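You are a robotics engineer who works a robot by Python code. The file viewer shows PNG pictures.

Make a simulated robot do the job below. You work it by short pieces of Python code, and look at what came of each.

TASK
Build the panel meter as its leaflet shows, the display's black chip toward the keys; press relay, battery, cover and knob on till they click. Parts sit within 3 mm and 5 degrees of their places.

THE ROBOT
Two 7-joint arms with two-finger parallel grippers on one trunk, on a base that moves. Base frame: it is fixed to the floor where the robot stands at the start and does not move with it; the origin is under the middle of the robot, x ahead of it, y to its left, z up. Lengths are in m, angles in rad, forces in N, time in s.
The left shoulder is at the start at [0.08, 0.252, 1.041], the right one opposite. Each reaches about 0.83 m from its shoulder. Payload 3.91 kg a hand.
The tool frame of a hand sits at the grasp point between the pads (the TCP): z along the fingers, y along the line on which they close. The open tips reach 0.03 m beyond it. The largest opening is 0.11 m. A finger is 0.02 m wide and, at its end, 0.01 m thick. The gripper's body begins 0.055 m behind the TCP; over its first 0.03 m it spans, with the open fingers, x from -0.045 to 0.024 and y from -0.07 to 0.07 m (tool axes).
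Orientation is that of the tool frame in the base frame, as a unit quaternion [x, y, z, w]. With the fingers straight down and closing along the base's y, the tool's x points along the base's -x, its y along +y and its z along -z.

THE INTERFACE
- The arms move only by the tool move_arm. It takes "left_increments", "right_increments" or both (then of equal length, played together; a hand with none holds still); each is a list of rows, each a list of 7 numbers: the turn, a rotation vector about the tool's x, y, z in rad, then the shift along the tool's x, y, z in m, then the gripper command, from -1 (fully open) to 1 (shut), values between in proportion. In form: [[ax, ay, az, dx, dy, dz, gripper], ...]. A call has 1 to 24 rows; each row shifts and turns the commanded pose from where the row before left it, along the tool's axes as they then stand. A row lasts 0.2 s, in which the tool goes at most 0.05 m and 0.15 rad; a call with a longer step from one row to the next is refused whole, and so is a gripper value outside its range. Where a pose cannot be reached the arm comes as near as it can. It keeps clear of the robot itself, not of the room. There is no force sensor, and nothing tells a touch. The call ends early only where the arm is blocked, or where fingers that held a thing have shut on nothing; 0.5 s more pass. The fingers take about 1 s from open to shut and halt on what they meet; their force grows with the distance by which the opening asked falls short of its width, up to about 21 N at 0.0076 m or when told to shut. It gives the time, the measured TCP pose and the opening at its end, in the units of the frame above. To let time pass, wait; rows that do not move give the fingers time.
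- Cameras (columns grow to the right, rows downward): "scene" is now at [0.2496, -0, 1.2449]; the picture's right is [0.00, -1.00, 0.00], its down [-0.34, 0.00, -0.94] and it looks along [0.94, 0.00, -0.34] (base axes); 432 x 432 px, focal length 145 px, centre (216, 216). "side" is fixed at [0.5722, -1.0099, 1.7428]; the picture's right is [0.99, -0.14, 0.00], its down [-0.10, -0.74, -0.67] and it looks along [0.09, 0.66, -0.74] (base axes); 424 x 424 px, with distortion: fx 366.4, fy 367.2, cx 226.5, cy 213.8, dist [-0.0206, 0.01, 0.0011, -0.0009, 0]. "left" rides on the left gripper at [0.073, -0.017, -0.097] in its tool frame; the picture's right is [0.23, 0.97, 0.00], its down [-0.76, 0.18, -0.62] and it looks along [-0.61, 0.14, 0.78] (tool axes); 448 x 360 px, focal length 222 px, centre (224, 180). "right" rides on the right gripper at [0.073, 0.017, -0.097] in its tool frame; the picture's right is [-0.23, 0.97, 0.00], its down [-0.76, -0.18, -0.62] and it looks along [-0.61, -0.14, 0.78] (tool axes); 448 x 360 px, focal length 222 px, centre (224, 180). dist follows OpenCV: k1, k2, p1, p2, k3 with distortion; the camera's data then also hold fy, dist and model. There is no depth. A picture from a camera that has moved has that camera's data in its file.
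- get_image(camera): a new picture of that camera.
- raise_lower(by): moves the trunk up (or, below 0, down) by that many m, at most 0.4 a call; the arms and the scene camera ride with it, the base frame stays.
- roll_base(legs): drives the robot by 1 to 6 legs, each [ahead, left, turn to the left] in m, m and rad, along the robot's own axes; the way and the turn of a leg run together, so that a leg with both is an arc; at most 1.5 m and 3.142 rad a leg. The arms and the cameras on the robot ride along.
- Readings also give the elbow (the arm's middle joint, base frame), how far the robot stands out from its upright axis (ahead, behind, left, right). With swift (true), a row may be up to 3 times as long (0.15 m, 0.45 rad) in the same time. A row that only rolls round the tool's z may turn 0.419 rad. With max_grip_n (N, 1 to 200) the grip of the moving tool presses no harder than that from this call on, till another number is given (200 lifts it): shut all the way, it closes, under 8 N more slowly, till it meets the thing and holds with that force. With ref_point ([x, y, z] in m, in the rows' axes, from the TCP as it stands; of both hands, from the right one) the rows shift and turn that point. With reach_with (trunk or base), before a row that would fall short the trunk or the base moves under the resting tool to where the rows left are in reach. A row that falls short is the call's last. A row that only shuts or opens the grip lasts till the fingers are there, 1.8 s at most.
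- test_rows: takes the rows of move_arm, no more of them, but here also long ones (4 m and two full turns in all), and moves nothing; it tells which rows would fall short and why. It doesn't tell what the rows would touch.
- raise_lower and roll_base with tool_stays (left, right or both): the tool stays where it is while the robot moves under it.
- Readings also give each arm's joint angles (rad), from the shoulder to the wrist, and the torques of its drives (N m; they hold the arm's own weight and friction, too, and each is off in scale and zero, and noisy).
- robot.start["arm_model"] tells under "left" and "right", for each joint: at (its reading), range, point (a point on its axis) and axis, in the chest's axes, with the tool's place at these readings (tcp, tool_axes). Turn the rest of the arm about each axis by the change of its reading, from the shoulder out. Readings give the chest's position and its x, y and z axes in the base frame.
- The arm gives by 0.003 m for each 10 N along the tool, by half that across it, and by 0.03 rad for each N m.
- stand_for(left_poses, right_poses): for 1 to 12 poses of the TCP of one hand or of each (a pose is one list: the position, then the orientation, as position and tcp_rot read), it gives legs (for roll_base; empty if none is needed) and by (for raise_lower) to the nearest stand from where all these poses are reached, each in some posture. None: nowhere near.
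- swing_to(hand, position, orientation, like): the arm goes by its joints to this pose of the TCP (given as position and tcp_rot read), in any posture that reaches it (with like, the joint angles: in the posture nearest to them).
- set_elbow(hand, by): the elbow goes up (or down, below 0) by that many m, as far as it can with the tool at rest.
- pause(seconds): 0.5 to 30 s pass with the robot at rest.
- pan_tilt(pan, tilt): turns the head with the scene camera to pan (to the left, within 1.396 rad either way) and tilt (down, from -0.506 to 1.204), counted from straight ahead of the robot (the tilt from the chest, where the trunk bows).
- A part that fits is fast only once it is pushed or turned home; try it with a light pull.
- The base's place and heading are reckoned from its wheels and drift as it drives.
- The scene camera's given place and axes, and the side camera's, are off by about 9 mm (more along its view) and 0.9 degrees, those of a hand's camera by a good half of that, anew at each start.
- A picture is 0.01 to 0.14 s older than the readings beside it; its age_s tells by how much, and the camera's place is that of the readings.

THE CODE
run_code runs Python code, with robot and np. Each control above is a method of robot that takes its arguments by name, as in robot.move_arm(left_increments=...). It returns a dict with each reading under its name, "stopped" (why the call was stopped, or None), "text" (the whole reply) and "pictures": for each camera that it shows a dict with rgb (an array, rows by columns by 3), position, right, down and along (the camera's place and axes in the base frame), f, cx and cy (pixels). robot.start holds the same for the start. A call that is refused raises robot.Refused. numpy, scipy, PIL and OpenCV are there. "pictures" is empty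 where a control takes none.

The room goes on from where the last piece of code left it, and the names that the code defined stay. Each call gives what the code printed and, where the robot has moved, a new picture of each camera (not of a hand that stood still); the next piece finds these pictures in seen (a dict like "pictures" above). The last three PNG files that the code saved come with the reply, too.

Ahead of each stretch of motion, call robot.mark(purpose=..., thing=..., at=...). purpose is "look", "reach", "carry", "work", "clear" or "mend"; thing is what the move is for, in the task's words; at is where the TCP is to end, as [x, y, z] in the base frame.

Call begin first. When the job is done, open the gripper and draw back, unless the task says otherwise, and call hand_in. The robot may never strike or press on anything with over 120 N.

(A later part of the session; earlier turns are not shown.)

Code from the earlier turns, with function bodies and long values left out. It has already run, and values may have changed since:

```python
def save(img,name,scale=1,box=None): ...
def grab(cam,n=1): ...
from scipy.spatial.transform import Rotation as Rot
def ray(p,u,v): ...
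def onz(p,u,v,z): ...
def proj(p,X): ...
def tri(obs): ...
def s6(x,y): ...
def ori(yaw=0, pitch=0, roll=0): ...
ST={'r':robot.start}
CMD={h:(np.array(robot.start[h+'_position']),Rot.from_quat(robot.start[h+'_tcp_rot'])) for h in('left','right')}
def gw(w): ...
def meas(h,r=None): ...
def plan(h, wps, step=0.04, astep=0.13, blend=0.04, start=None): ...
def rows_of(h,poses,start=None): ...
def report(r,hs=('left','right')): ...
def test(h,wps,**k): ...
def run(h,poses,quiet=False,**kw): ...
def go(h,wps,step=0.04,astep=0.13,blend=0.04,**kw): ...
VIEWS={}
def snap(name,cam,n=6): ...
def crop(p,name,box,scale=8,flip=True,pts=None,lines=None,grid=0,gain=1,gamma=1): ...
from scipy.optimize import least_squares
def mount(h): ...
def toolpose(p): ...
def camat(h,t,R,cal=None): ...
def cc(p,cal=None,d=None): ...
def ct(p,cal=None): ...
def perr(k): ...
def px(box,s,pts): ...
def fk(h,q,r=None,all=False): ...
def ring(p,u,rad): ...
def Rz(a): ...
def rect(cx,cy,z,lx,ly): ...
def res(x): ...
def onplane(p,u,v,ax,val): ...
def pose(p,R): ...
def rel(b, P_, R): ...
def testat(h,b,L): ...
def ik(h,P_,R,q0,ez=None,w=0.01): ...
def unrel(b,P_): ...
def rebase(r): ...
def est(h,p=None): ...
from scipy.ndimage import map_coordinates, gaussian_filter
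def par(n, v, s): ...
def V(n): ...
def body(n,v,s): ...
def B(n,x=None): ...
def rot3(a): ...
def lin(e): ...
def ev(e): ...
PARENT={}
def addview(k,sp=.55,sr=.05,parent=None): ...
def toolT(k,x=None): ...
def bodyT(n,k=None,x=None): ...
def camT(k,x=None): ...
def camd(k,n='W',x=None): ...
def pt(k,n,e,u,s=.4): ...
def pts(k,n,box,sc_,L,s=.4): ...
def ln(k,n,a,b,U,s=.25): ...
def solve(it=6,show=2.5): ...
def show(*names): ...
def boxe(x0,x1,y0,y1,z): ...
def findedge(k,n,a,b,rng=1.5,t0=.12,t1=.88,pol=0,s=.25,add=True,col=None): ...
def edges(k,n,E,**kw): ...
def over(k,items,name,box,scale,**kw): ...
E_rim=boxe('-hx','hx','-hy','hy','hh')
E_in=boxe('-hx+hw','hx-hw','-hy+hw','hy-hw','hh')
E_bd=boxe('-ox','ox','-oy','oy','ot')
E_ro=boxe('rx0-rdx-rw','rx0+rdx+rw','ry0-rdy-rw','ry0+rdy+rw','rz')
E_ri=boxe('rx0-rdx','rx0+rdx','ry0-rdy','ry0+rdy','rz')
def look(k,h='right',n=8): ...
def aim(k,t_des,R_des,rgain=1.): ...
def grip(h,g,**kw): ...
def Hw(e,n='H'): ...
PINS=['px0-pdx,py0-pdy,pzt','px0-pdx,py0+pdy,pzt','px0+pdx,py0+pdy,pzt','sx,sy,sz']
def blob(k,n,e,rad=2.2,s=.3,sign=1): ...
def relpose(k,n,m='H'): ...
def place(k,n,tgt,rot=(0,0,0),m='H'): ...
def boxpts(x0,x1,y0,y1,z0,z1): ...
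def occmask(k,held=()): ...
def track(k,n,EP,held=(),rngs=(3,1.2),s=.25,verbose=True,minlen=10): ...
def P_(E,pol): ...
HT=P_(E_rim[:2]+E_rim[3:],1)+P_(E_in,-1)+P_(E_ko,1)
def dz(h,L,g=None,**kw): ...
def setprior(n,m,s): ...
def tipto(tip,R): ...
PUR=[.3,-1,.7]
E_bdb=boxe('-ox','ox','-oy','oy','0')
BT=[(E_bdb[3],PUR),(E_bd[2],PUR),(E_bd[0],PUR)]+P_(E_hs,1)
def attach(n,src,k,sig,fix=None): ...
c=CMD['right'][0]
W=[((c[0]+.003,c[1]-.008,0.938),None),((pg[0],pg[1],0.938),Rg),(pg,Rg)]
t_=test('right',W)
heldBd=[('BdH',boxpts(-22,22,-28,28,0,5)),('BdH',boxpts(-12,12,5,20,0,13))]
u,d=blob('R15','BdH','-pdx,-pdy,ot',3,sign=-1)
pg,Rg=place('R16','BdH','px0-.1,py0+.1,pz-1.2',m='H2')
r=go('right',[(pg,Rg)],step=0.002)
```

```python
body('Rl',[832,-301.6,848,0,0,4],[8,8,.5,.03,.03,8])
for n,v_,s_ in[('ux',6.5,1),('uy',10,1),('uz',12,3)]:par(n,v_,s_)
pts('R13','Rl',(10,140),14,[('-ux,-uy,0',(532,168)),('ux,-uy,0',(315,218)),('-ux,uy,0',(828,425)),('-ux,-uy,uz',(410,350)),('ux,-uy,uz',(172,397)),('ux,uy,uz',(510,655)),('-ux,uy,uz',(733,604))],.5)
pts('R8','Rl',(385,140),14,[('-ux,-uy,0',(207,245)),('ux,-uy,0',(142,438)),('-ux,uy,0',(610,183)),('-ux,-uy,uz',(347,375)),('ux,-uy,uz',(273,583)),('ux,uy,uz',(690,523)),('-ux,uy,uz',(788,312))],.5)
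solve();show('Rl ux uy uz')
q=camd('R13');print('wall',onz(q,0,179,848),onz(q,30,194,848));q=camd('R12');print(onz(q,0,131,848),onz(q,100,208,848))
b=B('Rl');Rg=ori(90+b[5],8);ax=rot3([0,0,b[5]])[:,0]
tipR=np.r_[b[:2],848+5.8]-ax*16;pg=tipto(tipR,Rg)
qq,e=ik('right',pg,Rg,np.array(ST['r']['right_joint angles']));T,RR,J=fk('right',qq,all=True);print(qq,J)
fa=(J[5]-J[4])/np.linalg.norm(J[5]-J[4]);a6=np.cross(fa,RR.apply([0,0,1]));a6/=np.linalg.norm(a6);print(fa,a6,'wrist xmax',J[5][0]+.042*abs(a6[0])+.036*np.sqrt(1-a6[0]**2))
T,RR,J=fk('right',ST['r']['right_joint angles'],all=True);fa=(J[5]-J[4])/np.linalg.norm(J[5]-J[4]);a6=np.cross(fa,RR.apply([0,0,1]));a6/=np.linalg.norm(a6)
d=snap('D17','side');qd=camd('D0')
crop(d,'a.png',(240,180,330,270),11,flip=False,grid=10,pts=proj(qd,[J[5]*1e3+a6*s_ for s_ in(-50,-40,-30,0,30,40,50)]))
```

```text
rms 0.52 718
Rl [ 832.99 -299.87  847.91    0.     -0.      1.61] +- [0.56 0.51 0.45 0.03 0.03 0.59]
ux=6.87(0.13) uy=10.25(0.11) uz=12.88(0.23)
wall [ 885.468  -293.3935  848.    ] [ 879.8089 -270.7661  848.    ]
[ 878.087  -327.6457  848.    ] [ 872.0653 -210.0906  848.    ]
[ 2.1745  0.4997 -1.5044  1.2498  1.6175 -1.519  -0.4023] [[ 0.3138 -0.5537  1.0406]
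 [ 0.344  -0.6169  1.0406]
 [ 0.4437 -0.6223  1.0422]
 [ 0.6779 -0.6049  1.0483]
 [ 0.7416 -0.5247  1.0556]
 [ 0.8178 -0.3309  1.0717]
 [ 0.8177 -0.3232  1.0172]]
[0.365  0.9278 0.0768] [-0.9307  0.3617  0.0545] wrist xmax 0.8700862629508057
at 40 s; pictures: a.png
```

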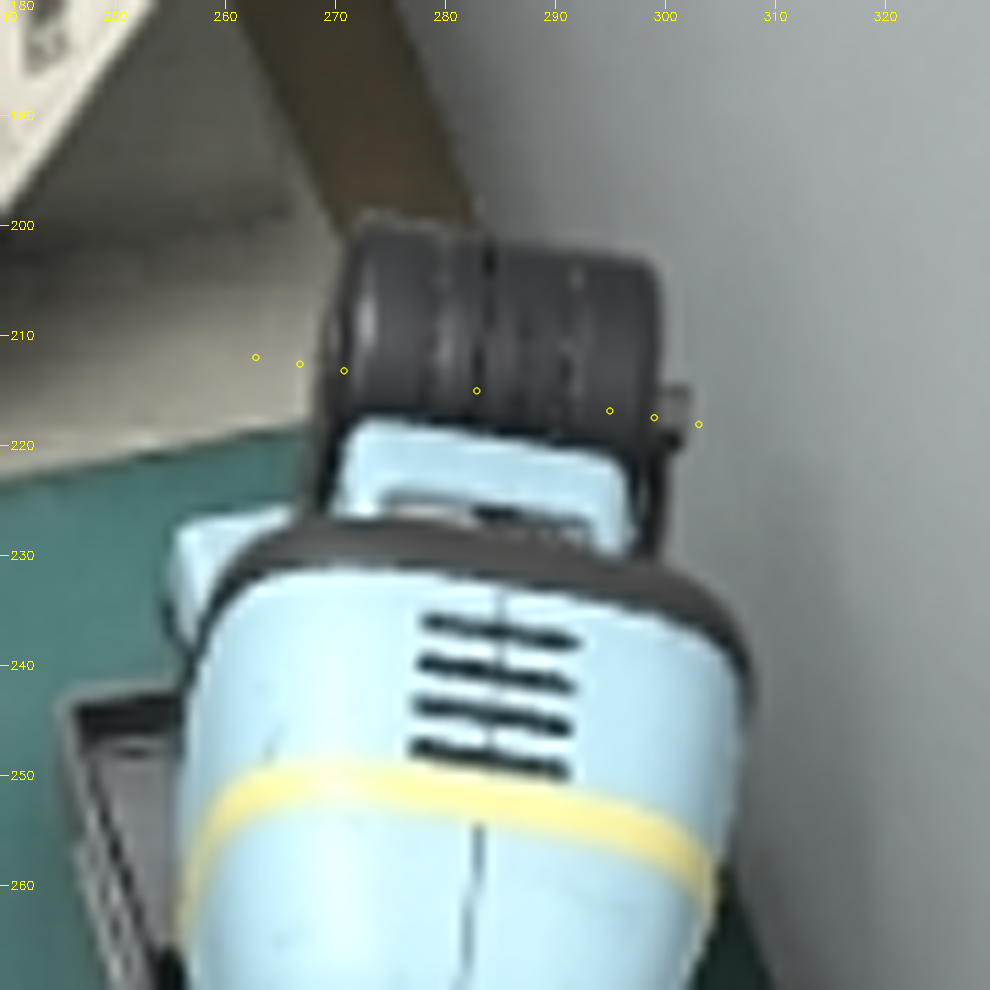

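```python
body('Wl',[881.5,-320,848,0,0,1],[6,.01,.3,.02,.02,2])
for k,a_,b_ in[('R8','0,-40,0','0,50,0'),('R12','0,0,0','0,80,0'),('R3','0,-300,0','0,-390,0'),('R13','0,28,0','0,50,0')]:
    print(k,proj(camd(k,'Wl'),[ev(a_),ev(b_)]))
edges('R12','Wl',[('0,0,0','0,80,0')],rng=6,col=[-1,1,0]);edges('R13','Wl',[('0,28,0','0,50,0')],rng=6,col=[-1,1,0])
edges('D0','Wl',[('0,-450,0','0,80,0')],rng=2,col=[-1,1,0])
solve();show('Wl')
assert V('Wl_x')>877
robot.mark(purpose='clear',thing='board',at=[0.782,-0.398,0.935])
r=grip('right',gw(.031),quiet=True);c=CMD['right'][0]
tipR=np.r_[b[:2],848+5.6]-ax*17;pg=tipto(tipR,Rg)+[.0005,-.0003,-.0007]
W=[((c[0],c[1]-.004,0.938),None,gw(.031)),((pg[0]-.004,pg[1]-.01,0.935),Rg,gw(.058)),(pg,Rg)]
t_=test('right',W);print(t_);assert t_.startswith('every')
robot.mark(purpose='reach',thing='relay',at=[float(x) for x in pg])
r=go('right',W,step=0.022,blend=0.02)
p=look('R18');snap('S18','scene')
E_rl=boxe('-ux','ux','-uy','uy','uz');E_rlb=boxe('-ux','ux','-uy','uy','0')
over('R18',[('Rl',E_rl+E_rlb)],'a.png',(130,100,270,200),8,gamma=.7)
```

```text
R8 [[325.4484 212.6801]
 [428.2251 200.1976]]
R12 [[  5.517  139.1392]
 [ 76.1543 194.6345]]
R3 [[142.1084 211.5919]
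 [ 59.4419 205.5992]]
R13 [[  6.3204 179.2202]
 [ 29.9293 194.6251]]
R12 Wl [None]
R13 Wl [None]
D0 Wl [None]
rms 0.52 718
Wl [ 881.5 -320.   848.     0.     0.     1. ] +- [6.   0.01 0.3  0.02 0.02 2.  ]
every row is in reach
t 43.0 stopped None base [0.1641, -0.4262, 0.447] chest [0.2212, -0.3954, 1.0538]
right [ 0.8173 -0.3051  0.8821] err mm [ 0.6827 -0.2817 -0.508 ] rot err deg [-0.05 -0.28  0.08] w 0.0579 
  elbow [0.6808, -0.6055, 1.0447] q [2.164, 0.506, -1.491, 1.262, 1.604, -1.524, -0.398] 
  tau [21.64, 0.9, 7.6, 0.51, 0.0, 0.27, 0.2]
R18 [ 0.8171 -0.305   0.8833] cam-cmd [ 0.4902 -0.165   0.7175] [-0.0129 -0.1613  0.0121] read-cam [ 0.1926 -0.1167 -1.2255] [-0.0371 -0.1197  0.0642]
at 43 s; pictures: scene, right, side, a.png
```

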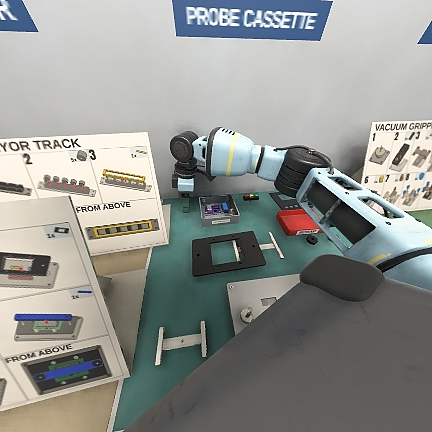

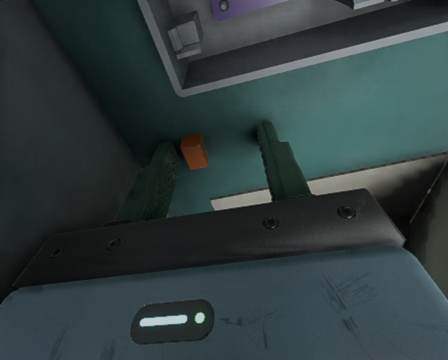

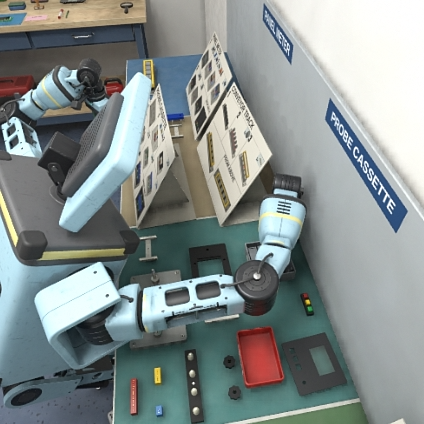

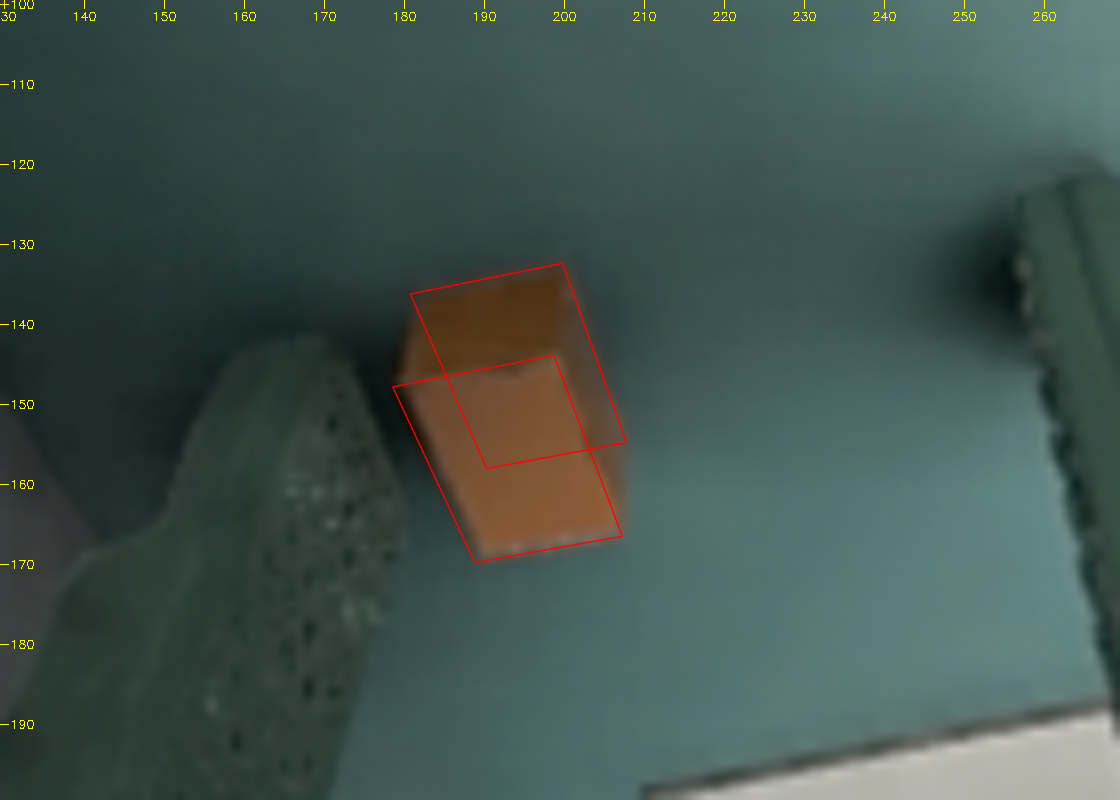

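```python
ORG=[1,-.4,-.6]
edges('R18','Rl',[E_rlb[3],E_rlb[0],E_rl[1],E_rl[2]],col=ORG)
track('R18','H2',[(E_rim[1],1),(E_in[1],-1),(E_rim[2],1),(E_in[2],-1)],verbose=False);show('Rl ux uy uz vR18')
c,Rc=CMD['right']
r=run('right',[(c,Rc,gw(w)) for w in(.048,.038,.028,.018)]+[(c,Rc,1.)])
p=look('R19')
attach('RlH','Rl','R18',[1,.15,.3,.3,.2,.2],{1:0,5:-90})
over('R19',[('RlH',E_rl+E_rlb[3:])],'a.png',(180,110,250,185),13,gamma=.7)
```

```text
R18 Rl [(15.0, 0.1, 0.0), (12.0, -0.4, 0.1), (28.0, 0.4, -0.1), (19.0, 1.1, 0.0)]
rms 0.53 730
rms 0.53 730
Rl [ 832.87 -299.86  848.      0.     -0.      1.55] +- [0.45 0.45 0.42 0.03 0.03 0.41]
vR18 [ 0.31 -0.03  0.36 -0.01  0.04 -0.1 ] +- [0.35 0.29 0.4  0.05 0.05 0.04]
ux=6.75(0.08) uy=10.21(0.09) uz=12.70(0.20)
t 45.2 stopped None base [0.1641, -0.4262, 0.447] chest [0.221, -0.3954, 1.0538]
right [ 0.8173 -0.3053  0.8819] err mm [ 0.6827 -0.4817 -0.708 ] rot err deg [-0.13 -0.2   0.08] w 0.0124 
  elbow [0.6808, -0.6055, 1.0447] q [2.164, 0.506, -1.491, 1.262, 1.604, -1.524, -0.398] 
  tau [21.81, -0.09, 7.8, 0.07, 0.07, 0.24, 0.18]
R19 [ 0.8171 -0.3052  0.8831] cam-cmd [ 0.4538 -0.3901  0.5033] [-0.0256 -0.1795 -0.0121] read-cam [ 0.229  -0.0916 -1.2113] [-0.1065 -0.0219  0.094 ]
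RlH [ -0.142    0.     -35.5573  -7.9644   0.1482 -90.    ]
at 45 s; pictures: scene, right, side, a.png
```

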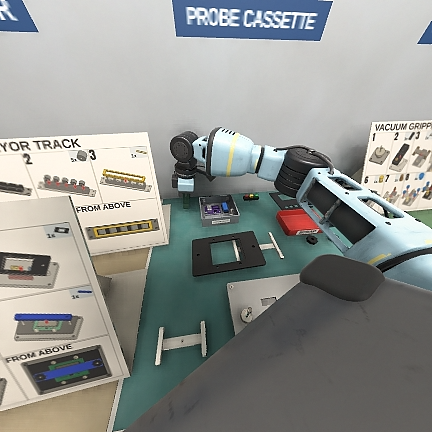

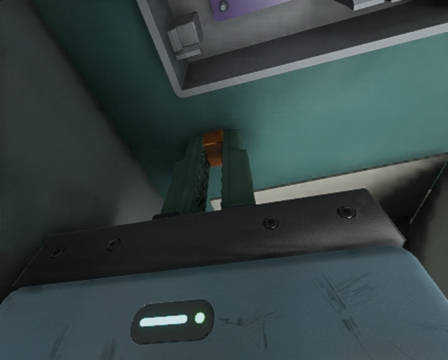

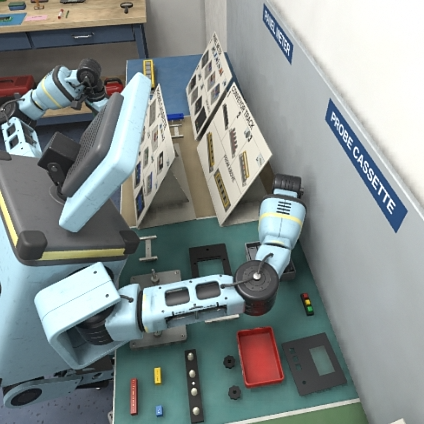

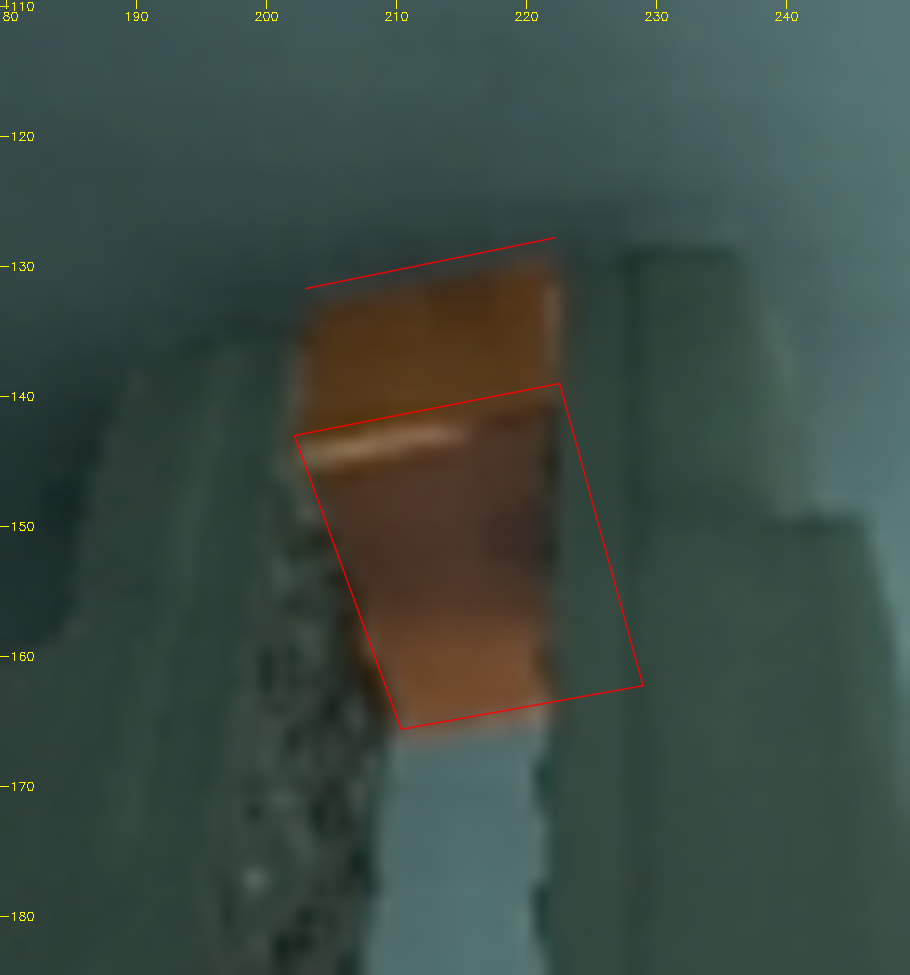

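```python
edges('R19','RlH',[E_rlb[3]],col=ORG,rng=3);edges('R19','RlH',[E_rl[1]],col=ORG,rng=3,t0=.55,t1=.92)
solve(3);show('RlH')
PARENT['BdI']='H2';body('BdI',[15.6,18.1,7.25,0,0,0],[.4,.4,.3,.05,.05,.5])
pg,Rg=place('R19','RlH','rx0,ry0,rz+7',m='BdI');c=CMD['right'][0]
robot.mark(purpose='carry',thing='relay',at=[float(pg[0]),float(pg[1]),0.892])
W=[((c[0]-.005,c[1]-.008,0.938),None),((pg[0],pg[1],0.938),Rg),(pg,Rg)]
t_=test('right',W);print(t_);assert t_.startswith('every')
r=go('right',W,step=0.025,blend=0.02)
p=look('R20');heldR=[('RlH',boxpts(-7,7,-10,10,0,13))]
track('R20','H2',HT,heldR,rngs=(4,1.2))
BT2=[(E_bdb[3],PUR),(E_bd[2],PUR),(E_bd[0],PUR)]
track('R20','BdI',BT2,heldR,rngs=(1.5,))
print(relpose('R20','RlH','BdI'),ev('rx0,ry0,rz'));show('calright H2 BdI vR20')
over('R20',[('BdI',E_bd+E_ri+E_ro),('RlH',E_rlb[3:])],'a.png',(180,105,280,185),12,gamma=.6)
crop(p,'b.png',(180,105,280,185),12,flip=False,grid=10,gamma=.6)
```

```text
R19 RlH [(13.0, 1.3, 0.0)]
R19 RlH [(25.0, -1.0, 0.0)]
rms 0.53 734
RlH [  0.73  -0.   -35.54  -7.98   0.15 -90.  ] +- [0.26 0.15 0.29 0.3  0.2  0.2 ]
shift [ -25.32 -113.38   19.32] turn [0.03 0.04 0.9 ]
every row is in reach
t 47.2 stopped None base [0.1641, -0.4262, 0.447] chest [0.2211, -0.3954, 1.0542]
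right [ 0.7926 -0.4172  0.9031] err mm [1.3047 1.0015 1.1717] rot err deg [ 0.01 -0.14  0.08] w 0.0124 
  elbow [0.6623, -0.7177, 1.0516] q [2.183, 0.857, -1.468, 1.634, 1.651, -1.564, -0.387] 
  tau [19.03, -0.08, 8.37, 0.37, 0.04, 0.21, 0.21]
R20 [ 0.7912 -0.418   0.9011] cam-cmd [-0.1004  0.1882 -0.8239] [0.0453 0.0091 0.1035] read-cam [1.4051 0.8133 1.9956] [-0.0389 -0.1461 -0.024 ]
R20 H2 ['71/-0.8', '-', '81/1.7', '133/-0.8', '-', '35/1.2', '89/1.3', '115/-1.0', '113/-0.0', '141/0.9', '123/0.2']
rms 0.53 752
R20 H2 ['71/0.0', '-', '82/0.2', '133/0.0', '-', '34/-0.1', '89/0.0', '115/-0.1', '113/0.0', '140/0.0', '123/-0.2']
rms 0.53 752
R20 BdI ['10/-0.1', '-', '15/-0.1']
rms 0.53 756
(array([  9.5652, -12.677 ,  11.6837]), array([ 0.0899,  0.1643, -0.1107])) [  9.001  -13.1023   4.4582]
calright [ 1.51  5.97 -8.15  0.35  0.12 -0.47] +- [0.18 0.19 0.3  0.05 0.03 0.07]
H2 [ 767.26 -419.04  848.16   -0.      0.      2.59] +- [0.2  0.19 0.25 0.02 0.02 0.07]
BdI [15.55 18.05  7.24  0.    0.    0.05] +- [0.15 0.23 0.28 0.05 0.05 0.22]
vR20 [ 0.62 -0.51  0.26 -0.    0.02 -0.11] +- [0.21 0.21 0.24 0.04 0.05 0.04]
at 47 s; pictures: scene, right, side, a.png, b.png
```

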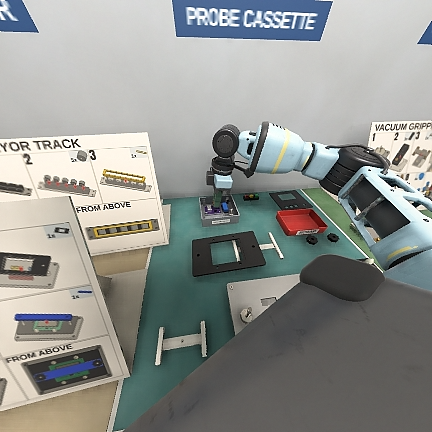

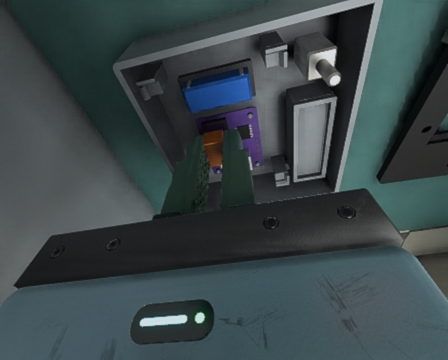

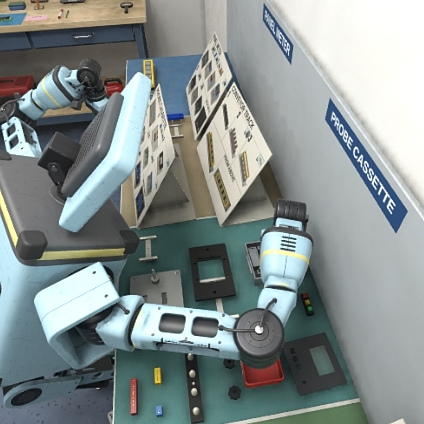

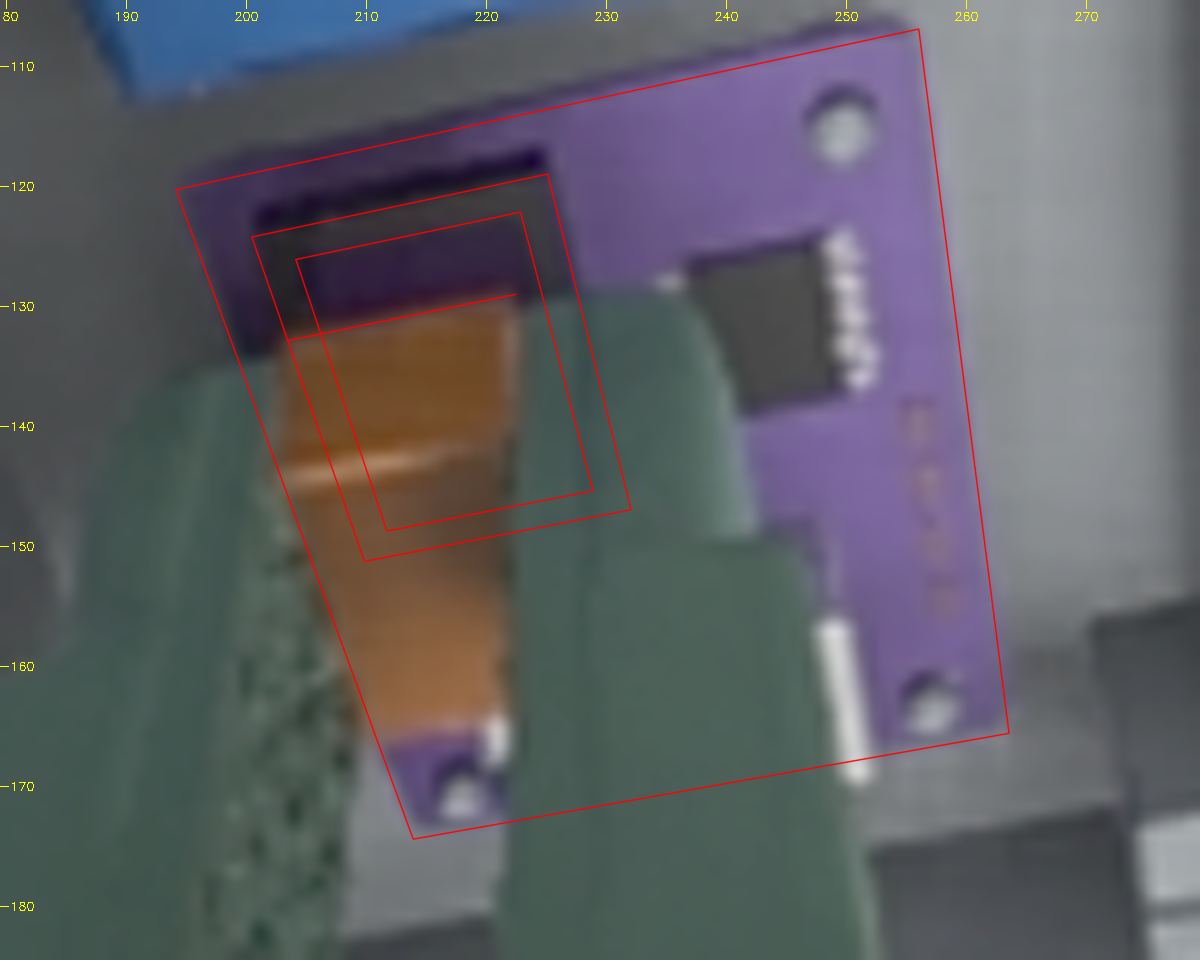

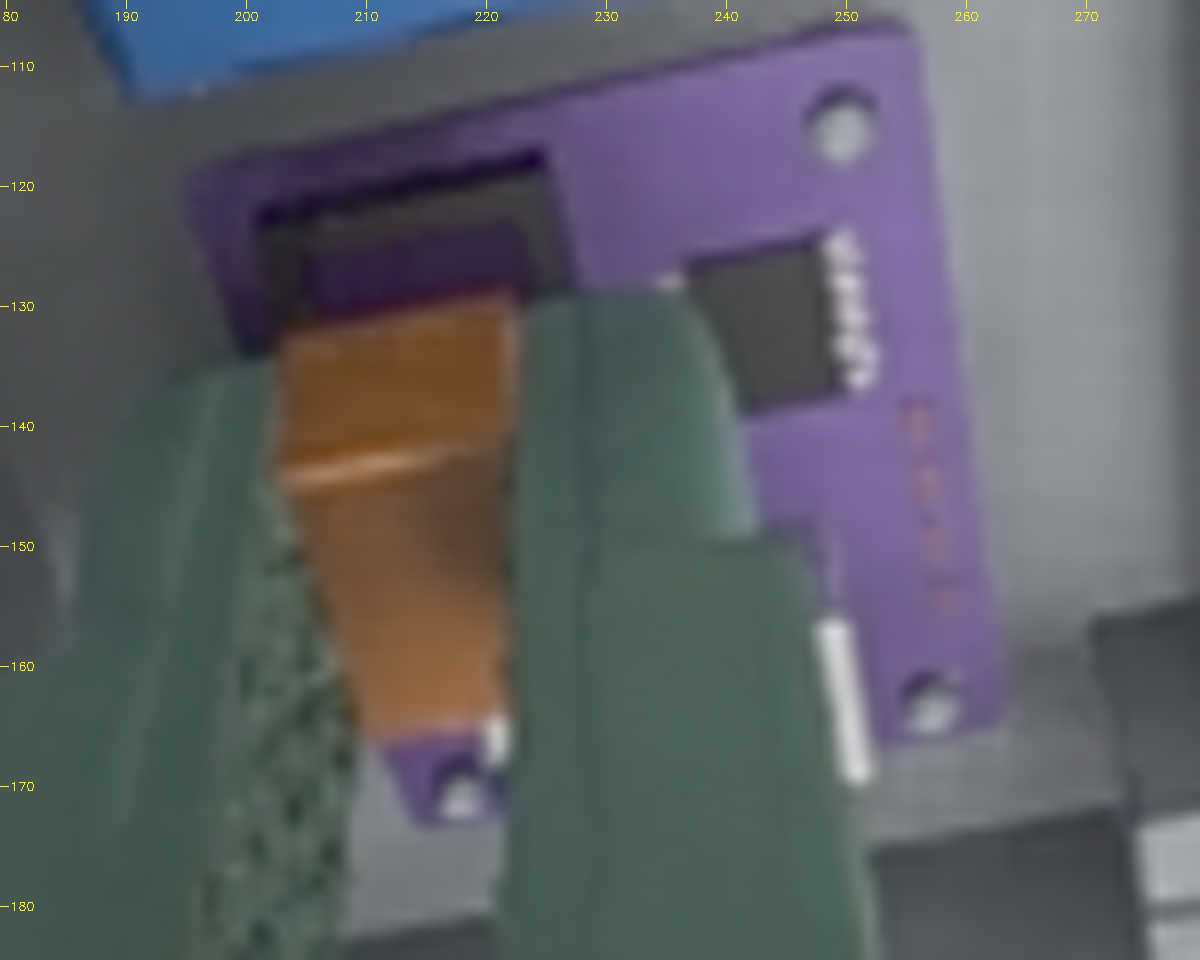

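```python
edges('R20','RlH',[E_rlb[3]],col=ORG);solve(2)
pg,Rg=place('R20','RlH','rx0,ry0,rz+1.2',m='BdI')
r=go('right',[(pg,Rg)],step=0.003)
p=look('R21');track('R21','H2',HT,heldR,verbose=False)
print(relpose('R21','RlH','BdI'),ev('rx0,ry0,rz'))
over('R21',[('BdI',E_ri[3:]+E_ro[3:])],'a.png',(185,110,245,155),16,gamma=.6)
```

```text
R20 RlH [(14.0, -0.3, 0.0)]
rms 0.53 758
shift [-0.64 -0.29 -6.03] turn [-0.09 -0.17  0.11]
t 48.1 stopped None base [0.1641, -0.4262, 0.447] chest [0.221, -0.3954, 1.0542]
right [ 0.7901 -0.4189  0.8974] err mm [-0.5559 -0.4035  1.4982] rot err deg [ 0.09  0.03 -0.03] w 0.0124 
  elbow [0.6594, -0.7245, 1.0471] q [2.173, 0.86, -1.47, 1.639, 1.642, -1.553, -0.387] 
  tau [18.02, 0.51, 8.23, 0.3, 0.09, 0.31, 0.17]
R21 [ 0.7903 -0.4184  0.8972] cam-cmd [-0.3939  0.0495  1.3096] [ 0.119   0.0506 -0.0582] read-cam [-0.162  -0.4531  0.1886] [-0.0246 -0.021   0.0288]
rms 0.54 768
rms 0.54 770
(array([  9.2485, -13.438 ,   6.1832]), array([ 0.0881,  0.0652, -0.1131])) [  8.9887 -13.1021   4.4639]
at 48 s; pictures: scene, right, side, a.png
```

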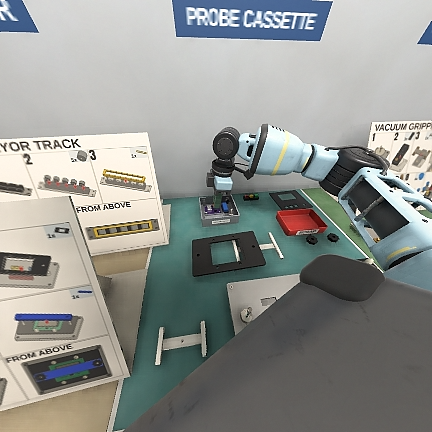

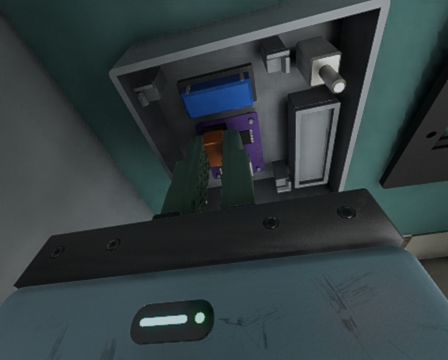

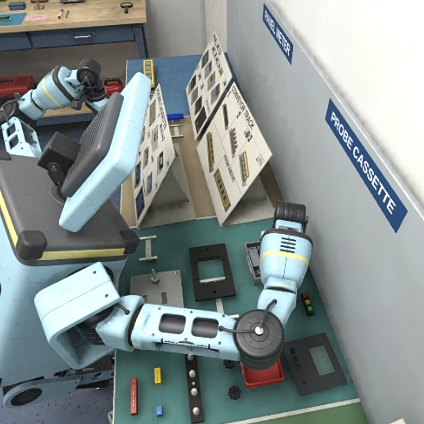

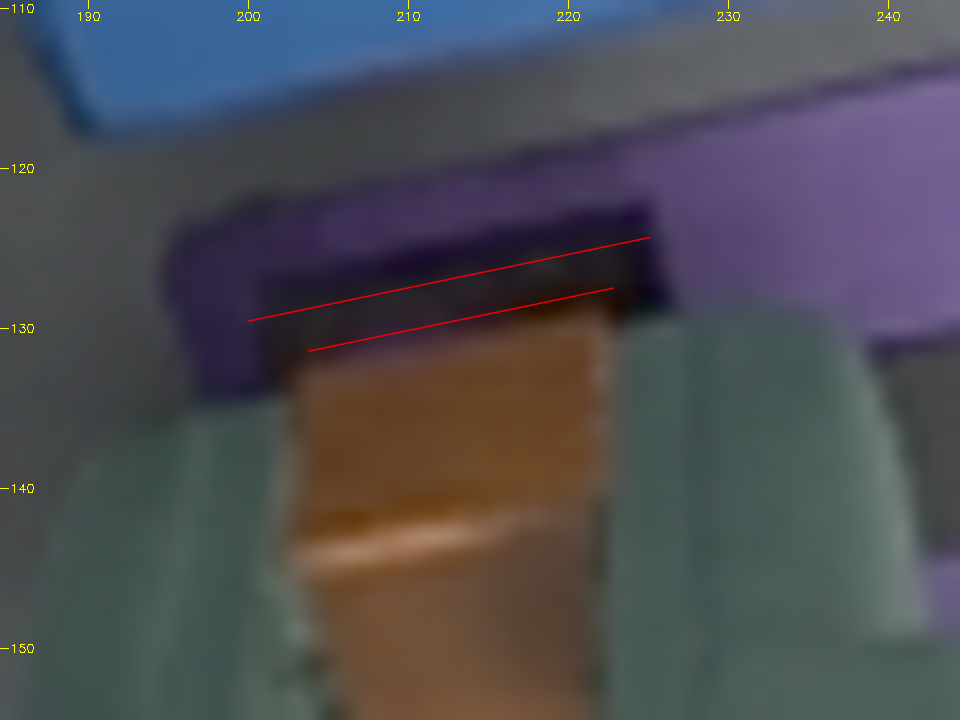

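```python
pg,Rg=place('R21','RlH','rx0-.2,ry0,ot-1',m='BdI');c=CMD['right'][0]
r=run('right',[(np.r_[pg[:2],c[2]-.001],Rg,1.),(np.r_[pg[:2],c[2]-.0025],Rg,1.),(np.r_[pg[:2],c[2]-.004],Rg,1.),(pg,Rg,1.)])
p=look('R22');track('R22','H2',HT,heldR,verbose=False)
print(relpose('R22','RlH','BdI'),ev('rx0,ry0,ot'))
over('R22',[('BdI',E_ri[3:]+E_ro[3:]),('RlH',E_rl[3:])],'a.png',(185,115,245,170),16,gamma=.6)
```

```text
shift [-0.51  0.37 -5.74] turn [-0.08 -0.07  0.11]
t 49.1 stopped None base [0.1641, -0.4262, 0.447] chest [0.2207, -0.3955, 1.0543]
right [ 0.7909 -0.4184  0.8924] err mm [ 0.7511 -0.2699  2.2358] rot err deg [ 0.26  0.01 -0.07] w 0.0124 
  elbow [0.6612, -0.7211, 1.0482] q [2.166, 0.86, -1.47, 1.644, 1.637, -1.546, -0.384] 
  tau [16.03, -0.09, 7.14, -0.14, 0.07, 0.1, 0.12]
R22 [ 0.7899 -0.4182  0.8926] cam-cmd [-0.2772 -0.064   2.4201] [ 0.3851  0.1241 -0.2477] read-cam [ 1.0283 -0.2059 -0.1843] [-0.1287 -0.11    0.1784]
rms 0.54 786
rms 0.54 788
(array([  8.5297, -12.751 ,   2.5599]), array([ 0.22  ,  0.0344, -0.141 ])) [  8.9849 -13.1047   1.4417]
at 49 s; pictures: scene, right, side, a.png
```

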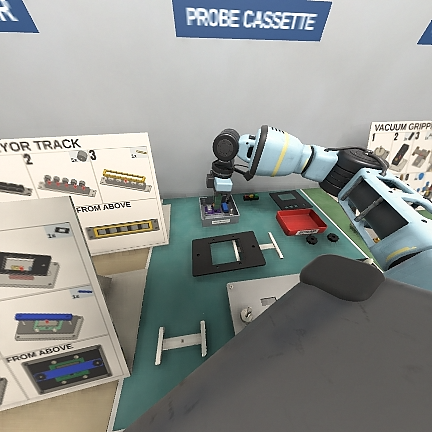

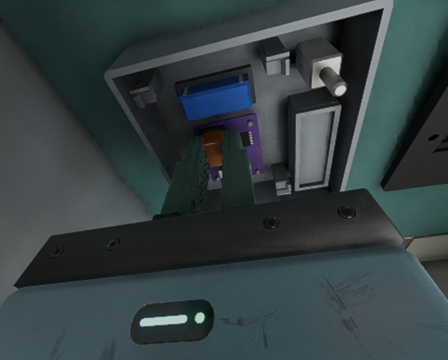

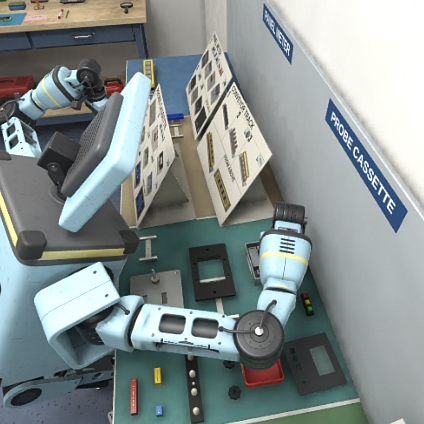

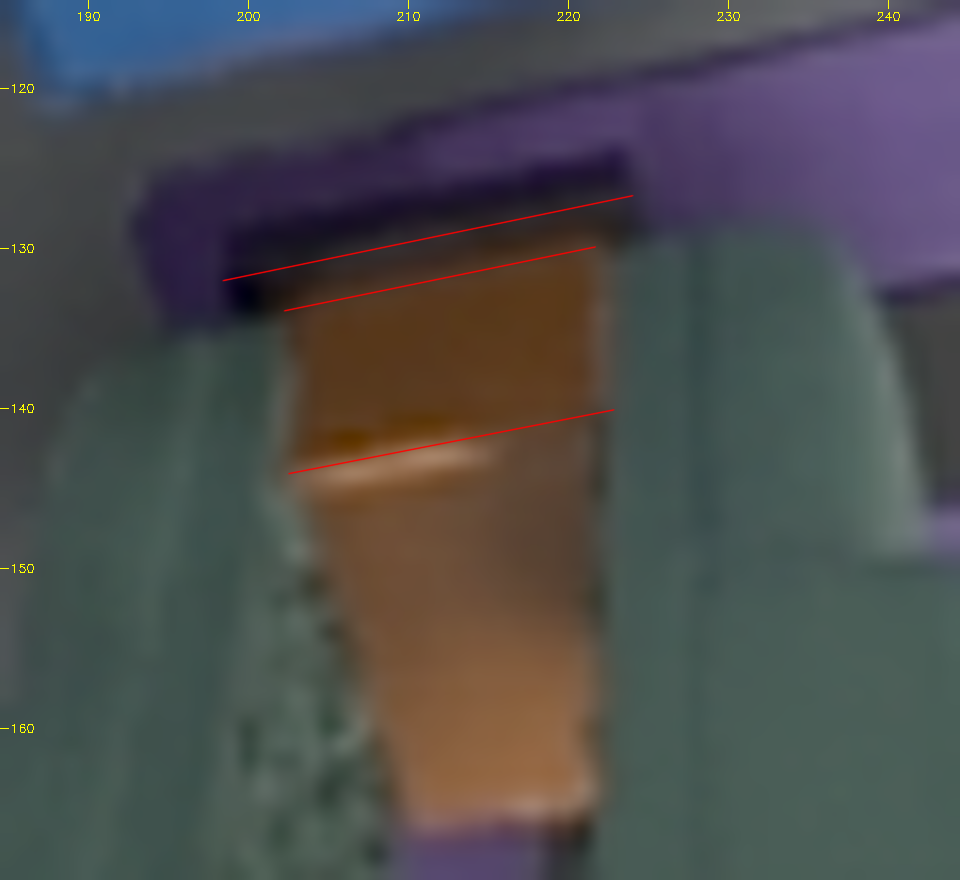

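```python
robot.mark(purpose='work',thing='relay',at=[0.790,-0.418,0.892])
r=dz('right',[-2.5,-5,-7.5,-10])
p=look('R23');track('R23','H2',HT,heldR,verbose=False)
print(relpose('R23','RlH','BdI'),ev('rx0,ry0,ot'))
over('R23',[('BdI',E_ri[3:]+E_ro[3:]),('RlH',E_rl[3:])],'a.png',(185,115,245,170),16,gamma=.6)
```

```text
t 50.1 stopped None base [0.1641, -0.4262, 0.447] chest [0.2192, -0.3949, 1.0524]
right [ 0.7908 -0.4184  0.892 ] err mm [ 0.6511 -0.2699 11.8358] rot err deg [ 0.35 -0.38 -0.18] w 0.0124 
  elbow [0.6611, -0.7198, 1.0479] q [2.161, 0.86, -1.466, 1.644, 1.63, -1.545, -0.384] 
  tau [7.53, -0.35, 1.89, 0.33, -0.02, 0.25, 0.16]
R23 [ 0.79   -0.4188  0.8927] cam-cmd [-0.1159 -0.6852 12.5398] [ 0.3474 -0.2051 -0.0944] read-cam [ 0.767   0.4153 -0.704 ] [ 0.0053 -0.1769 -0.0818]
rms 0.54 804
rms 0.54 804
(array([  8.5308, -12.7699,   2.176 ]), array([ 0.2171, -0.2994, -0.1068])) [  8.9825 -13.1054   1.4403]
at 50 s; pictures: scene, side, a.png
```

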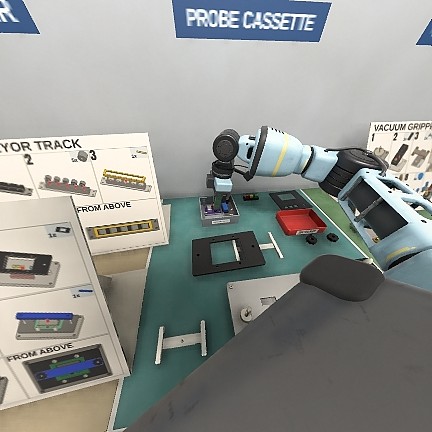

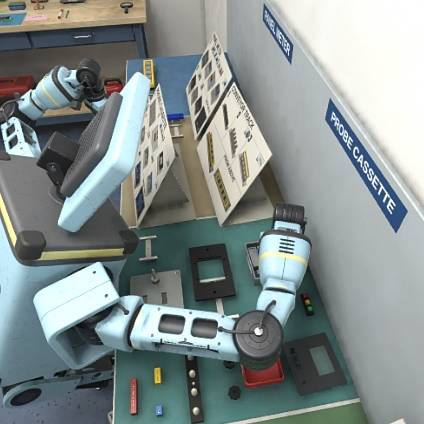

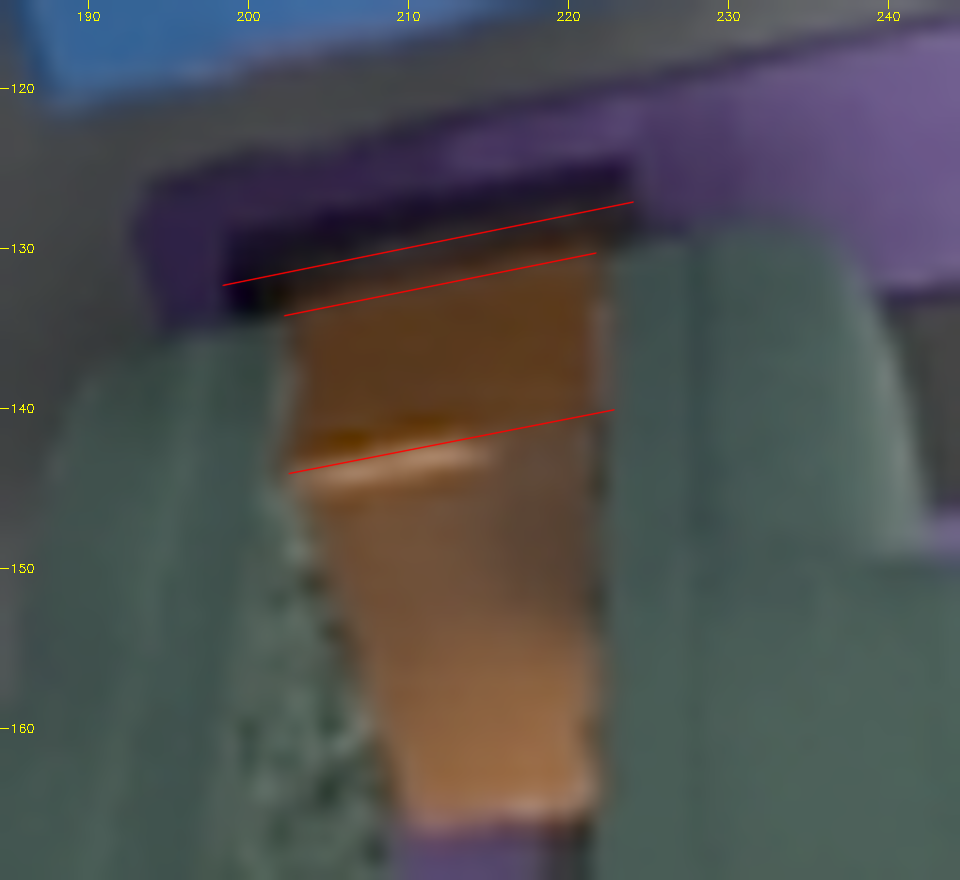

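```python
r=dz('right',[6,11,13.3])
p=look('R24');track('R24','H2',HT,heldR,verbose=False)
print(relpose('R24','RlH','BdI'))
def shift(k1,k2,box):
    a=np.asarray(VIEWS[k1]['rgb'],np.float32).mean(2);b=np.asarray(VIEWS[k2]['rgb'],np.float32).mean(2)
    yy,xx=np.mgrid[box[1]:box[3],box[0]:box[2]];A=a[yy,xx];A=(A-A.mean())/A.std()
    def f(d):
        Bv=map_coordinates(b,[yy+d[1],xx+d[0]],order=3);return ((Bv-Bv.mean())/Bv.std()-A).ravel()
    s=min((least_squares(f,d0,diff_step=None,x_scale=1.) for d0 in([.1,.1],[0.1,-1.5],[0.1,1.5])),key=lambda s:s.cost);return s.x.round(2)
print('chip',shift('R23','R24',(238,126,256,134)),'socket',shift('R23','R24',(205,119,230,128)),'battery',shift('R23','R24',(225,100,255,112)))
a=np.concatenate([VIEWS[k]['rgb'][100:185,185:275] for k in('R23','R24')],1);crop({'rgb':a},'a.png',(0,0,180,85),8,flip=False,gamma=.6)
```

```text
t 51.0 stopped None base [0.1642, -0.4262, 0.447] chest [0.2203, -0.3962, 1.0534]
right [ 0.7908 -0.4186  0.8936] err mm [ 0.6511 -0.4699  0.1358] rot err deg [ 0.26  0.18 -0.14] w 0.0124 
  elbow [0.6611, -0.7198, 1.0479] q [2.162, 0.86, -1.461, 1.648, 1.635, -1.553, -0.38] 
  tau [18.64, 0.6, 8.54, 0.52, 0.3, 0.2, 0.17]
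R24 [ 0.7898 -0.418   0.8935] cam-cmd [-0.364   0.17    0.0686] [ 0.2113  0.0738 -0.2733] read-cam [ 1.0151 -0.6399  0.0672] [0.0473 0.1074 0.1366]
rms 0.54 822
rms 0.54 822
(array([  8.4373, -12.672 ,   3.0102]), array([ 0.1144,  0.0423, -0.1467]))
chip [-0.23 -0.7 ] socket [-0.39 -0.56] battery [-0.39 -1.06]
at 51 s; pictures: scene, side, a.png
```

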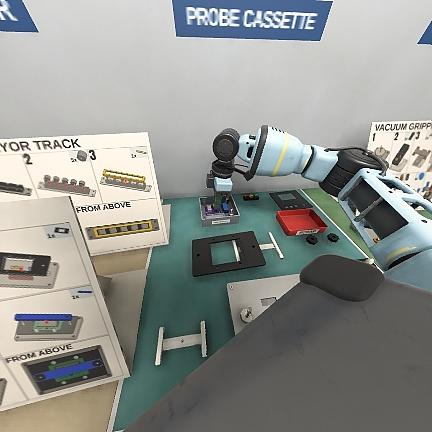

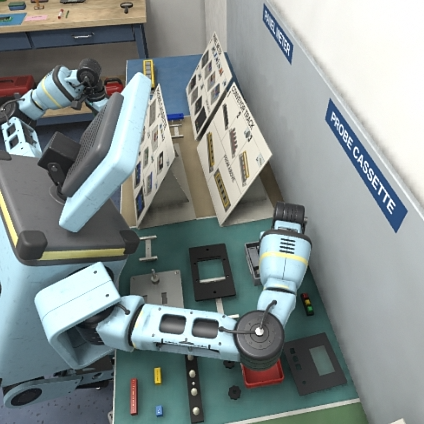

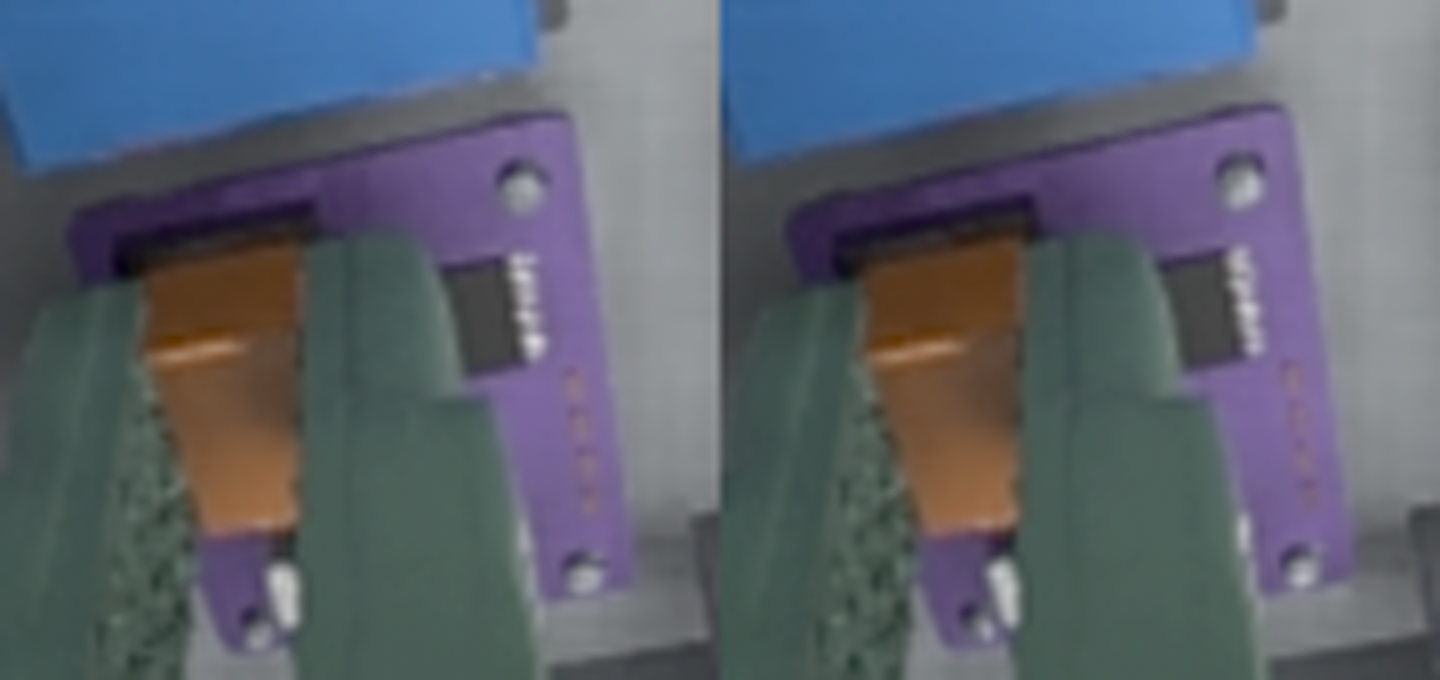

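```python
r=dz('right',[1.4])
p=look('R25');track('R25','H2',HT,heldR,verbose=False)
print(relpose('R25','RlH','BdI'))
print('chip',shift('R24','R25',(238,126,256,134)),'socket',shift('R24','R25',(205,119,230,127)),'battery',shift('R24','R25',(225,100,255,112)))
a=np.concatenate([VIEWS[k]['rgb'][100:185,185:275] for k in('R24','R25')],1);crop({'rgb':a},'a.png',(0,0,180,85),8,flip=False,gamma=.6)
crop(VIEWS['R6'],'b.png',(60,180,150,230),14,flip=False,grid=10,gamma=.6)
crop(VIEWS['R3'],'c.png',(180,168,235,212),16,flip=False,grid=10,gamma=.6)
```

```text
t 51.6 stopped None base [0.1641, -0.4262, 0.447] chest [0.22, -0.3962, 1.0535]
right [ 0.7892 -0.4181  0.8957] err mm [-0.9489  0.0301  0.8358] rot err deg [ 0.26  0.18 -0.14] w 0.0124 
  elbow [0.6611, -0.7223, 1.0467] q [2.164, 0.86, -1.459, 1.646, 1.637, -1.555, -0.38] 
  tau [18.65, -0.34, 8.44, -0.01, 0.12, 0.17, 0.14]
R25 [ 0.7903 -0.4187  0.8954] cam-cmd [ 0.1814 -0.6076  0.5526] [ 0.2704  0.0983 -0.1287] read-cam [-1.1303  0.6378  0.2832] [-0.012   0.0833 -0.008 ]
rms 0.54 840
rms 0.54 840
(array([  8.3126, -12.6886,   4.8179]), array([ 0.1533,  0.0647, -0.1011]))
chip [-0.58 -1.45] socket [-0.32 -1.38] battery [-0.54 -1.46]
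at 52 s; pictures: scene, side, a.png, b.png, c.png
```

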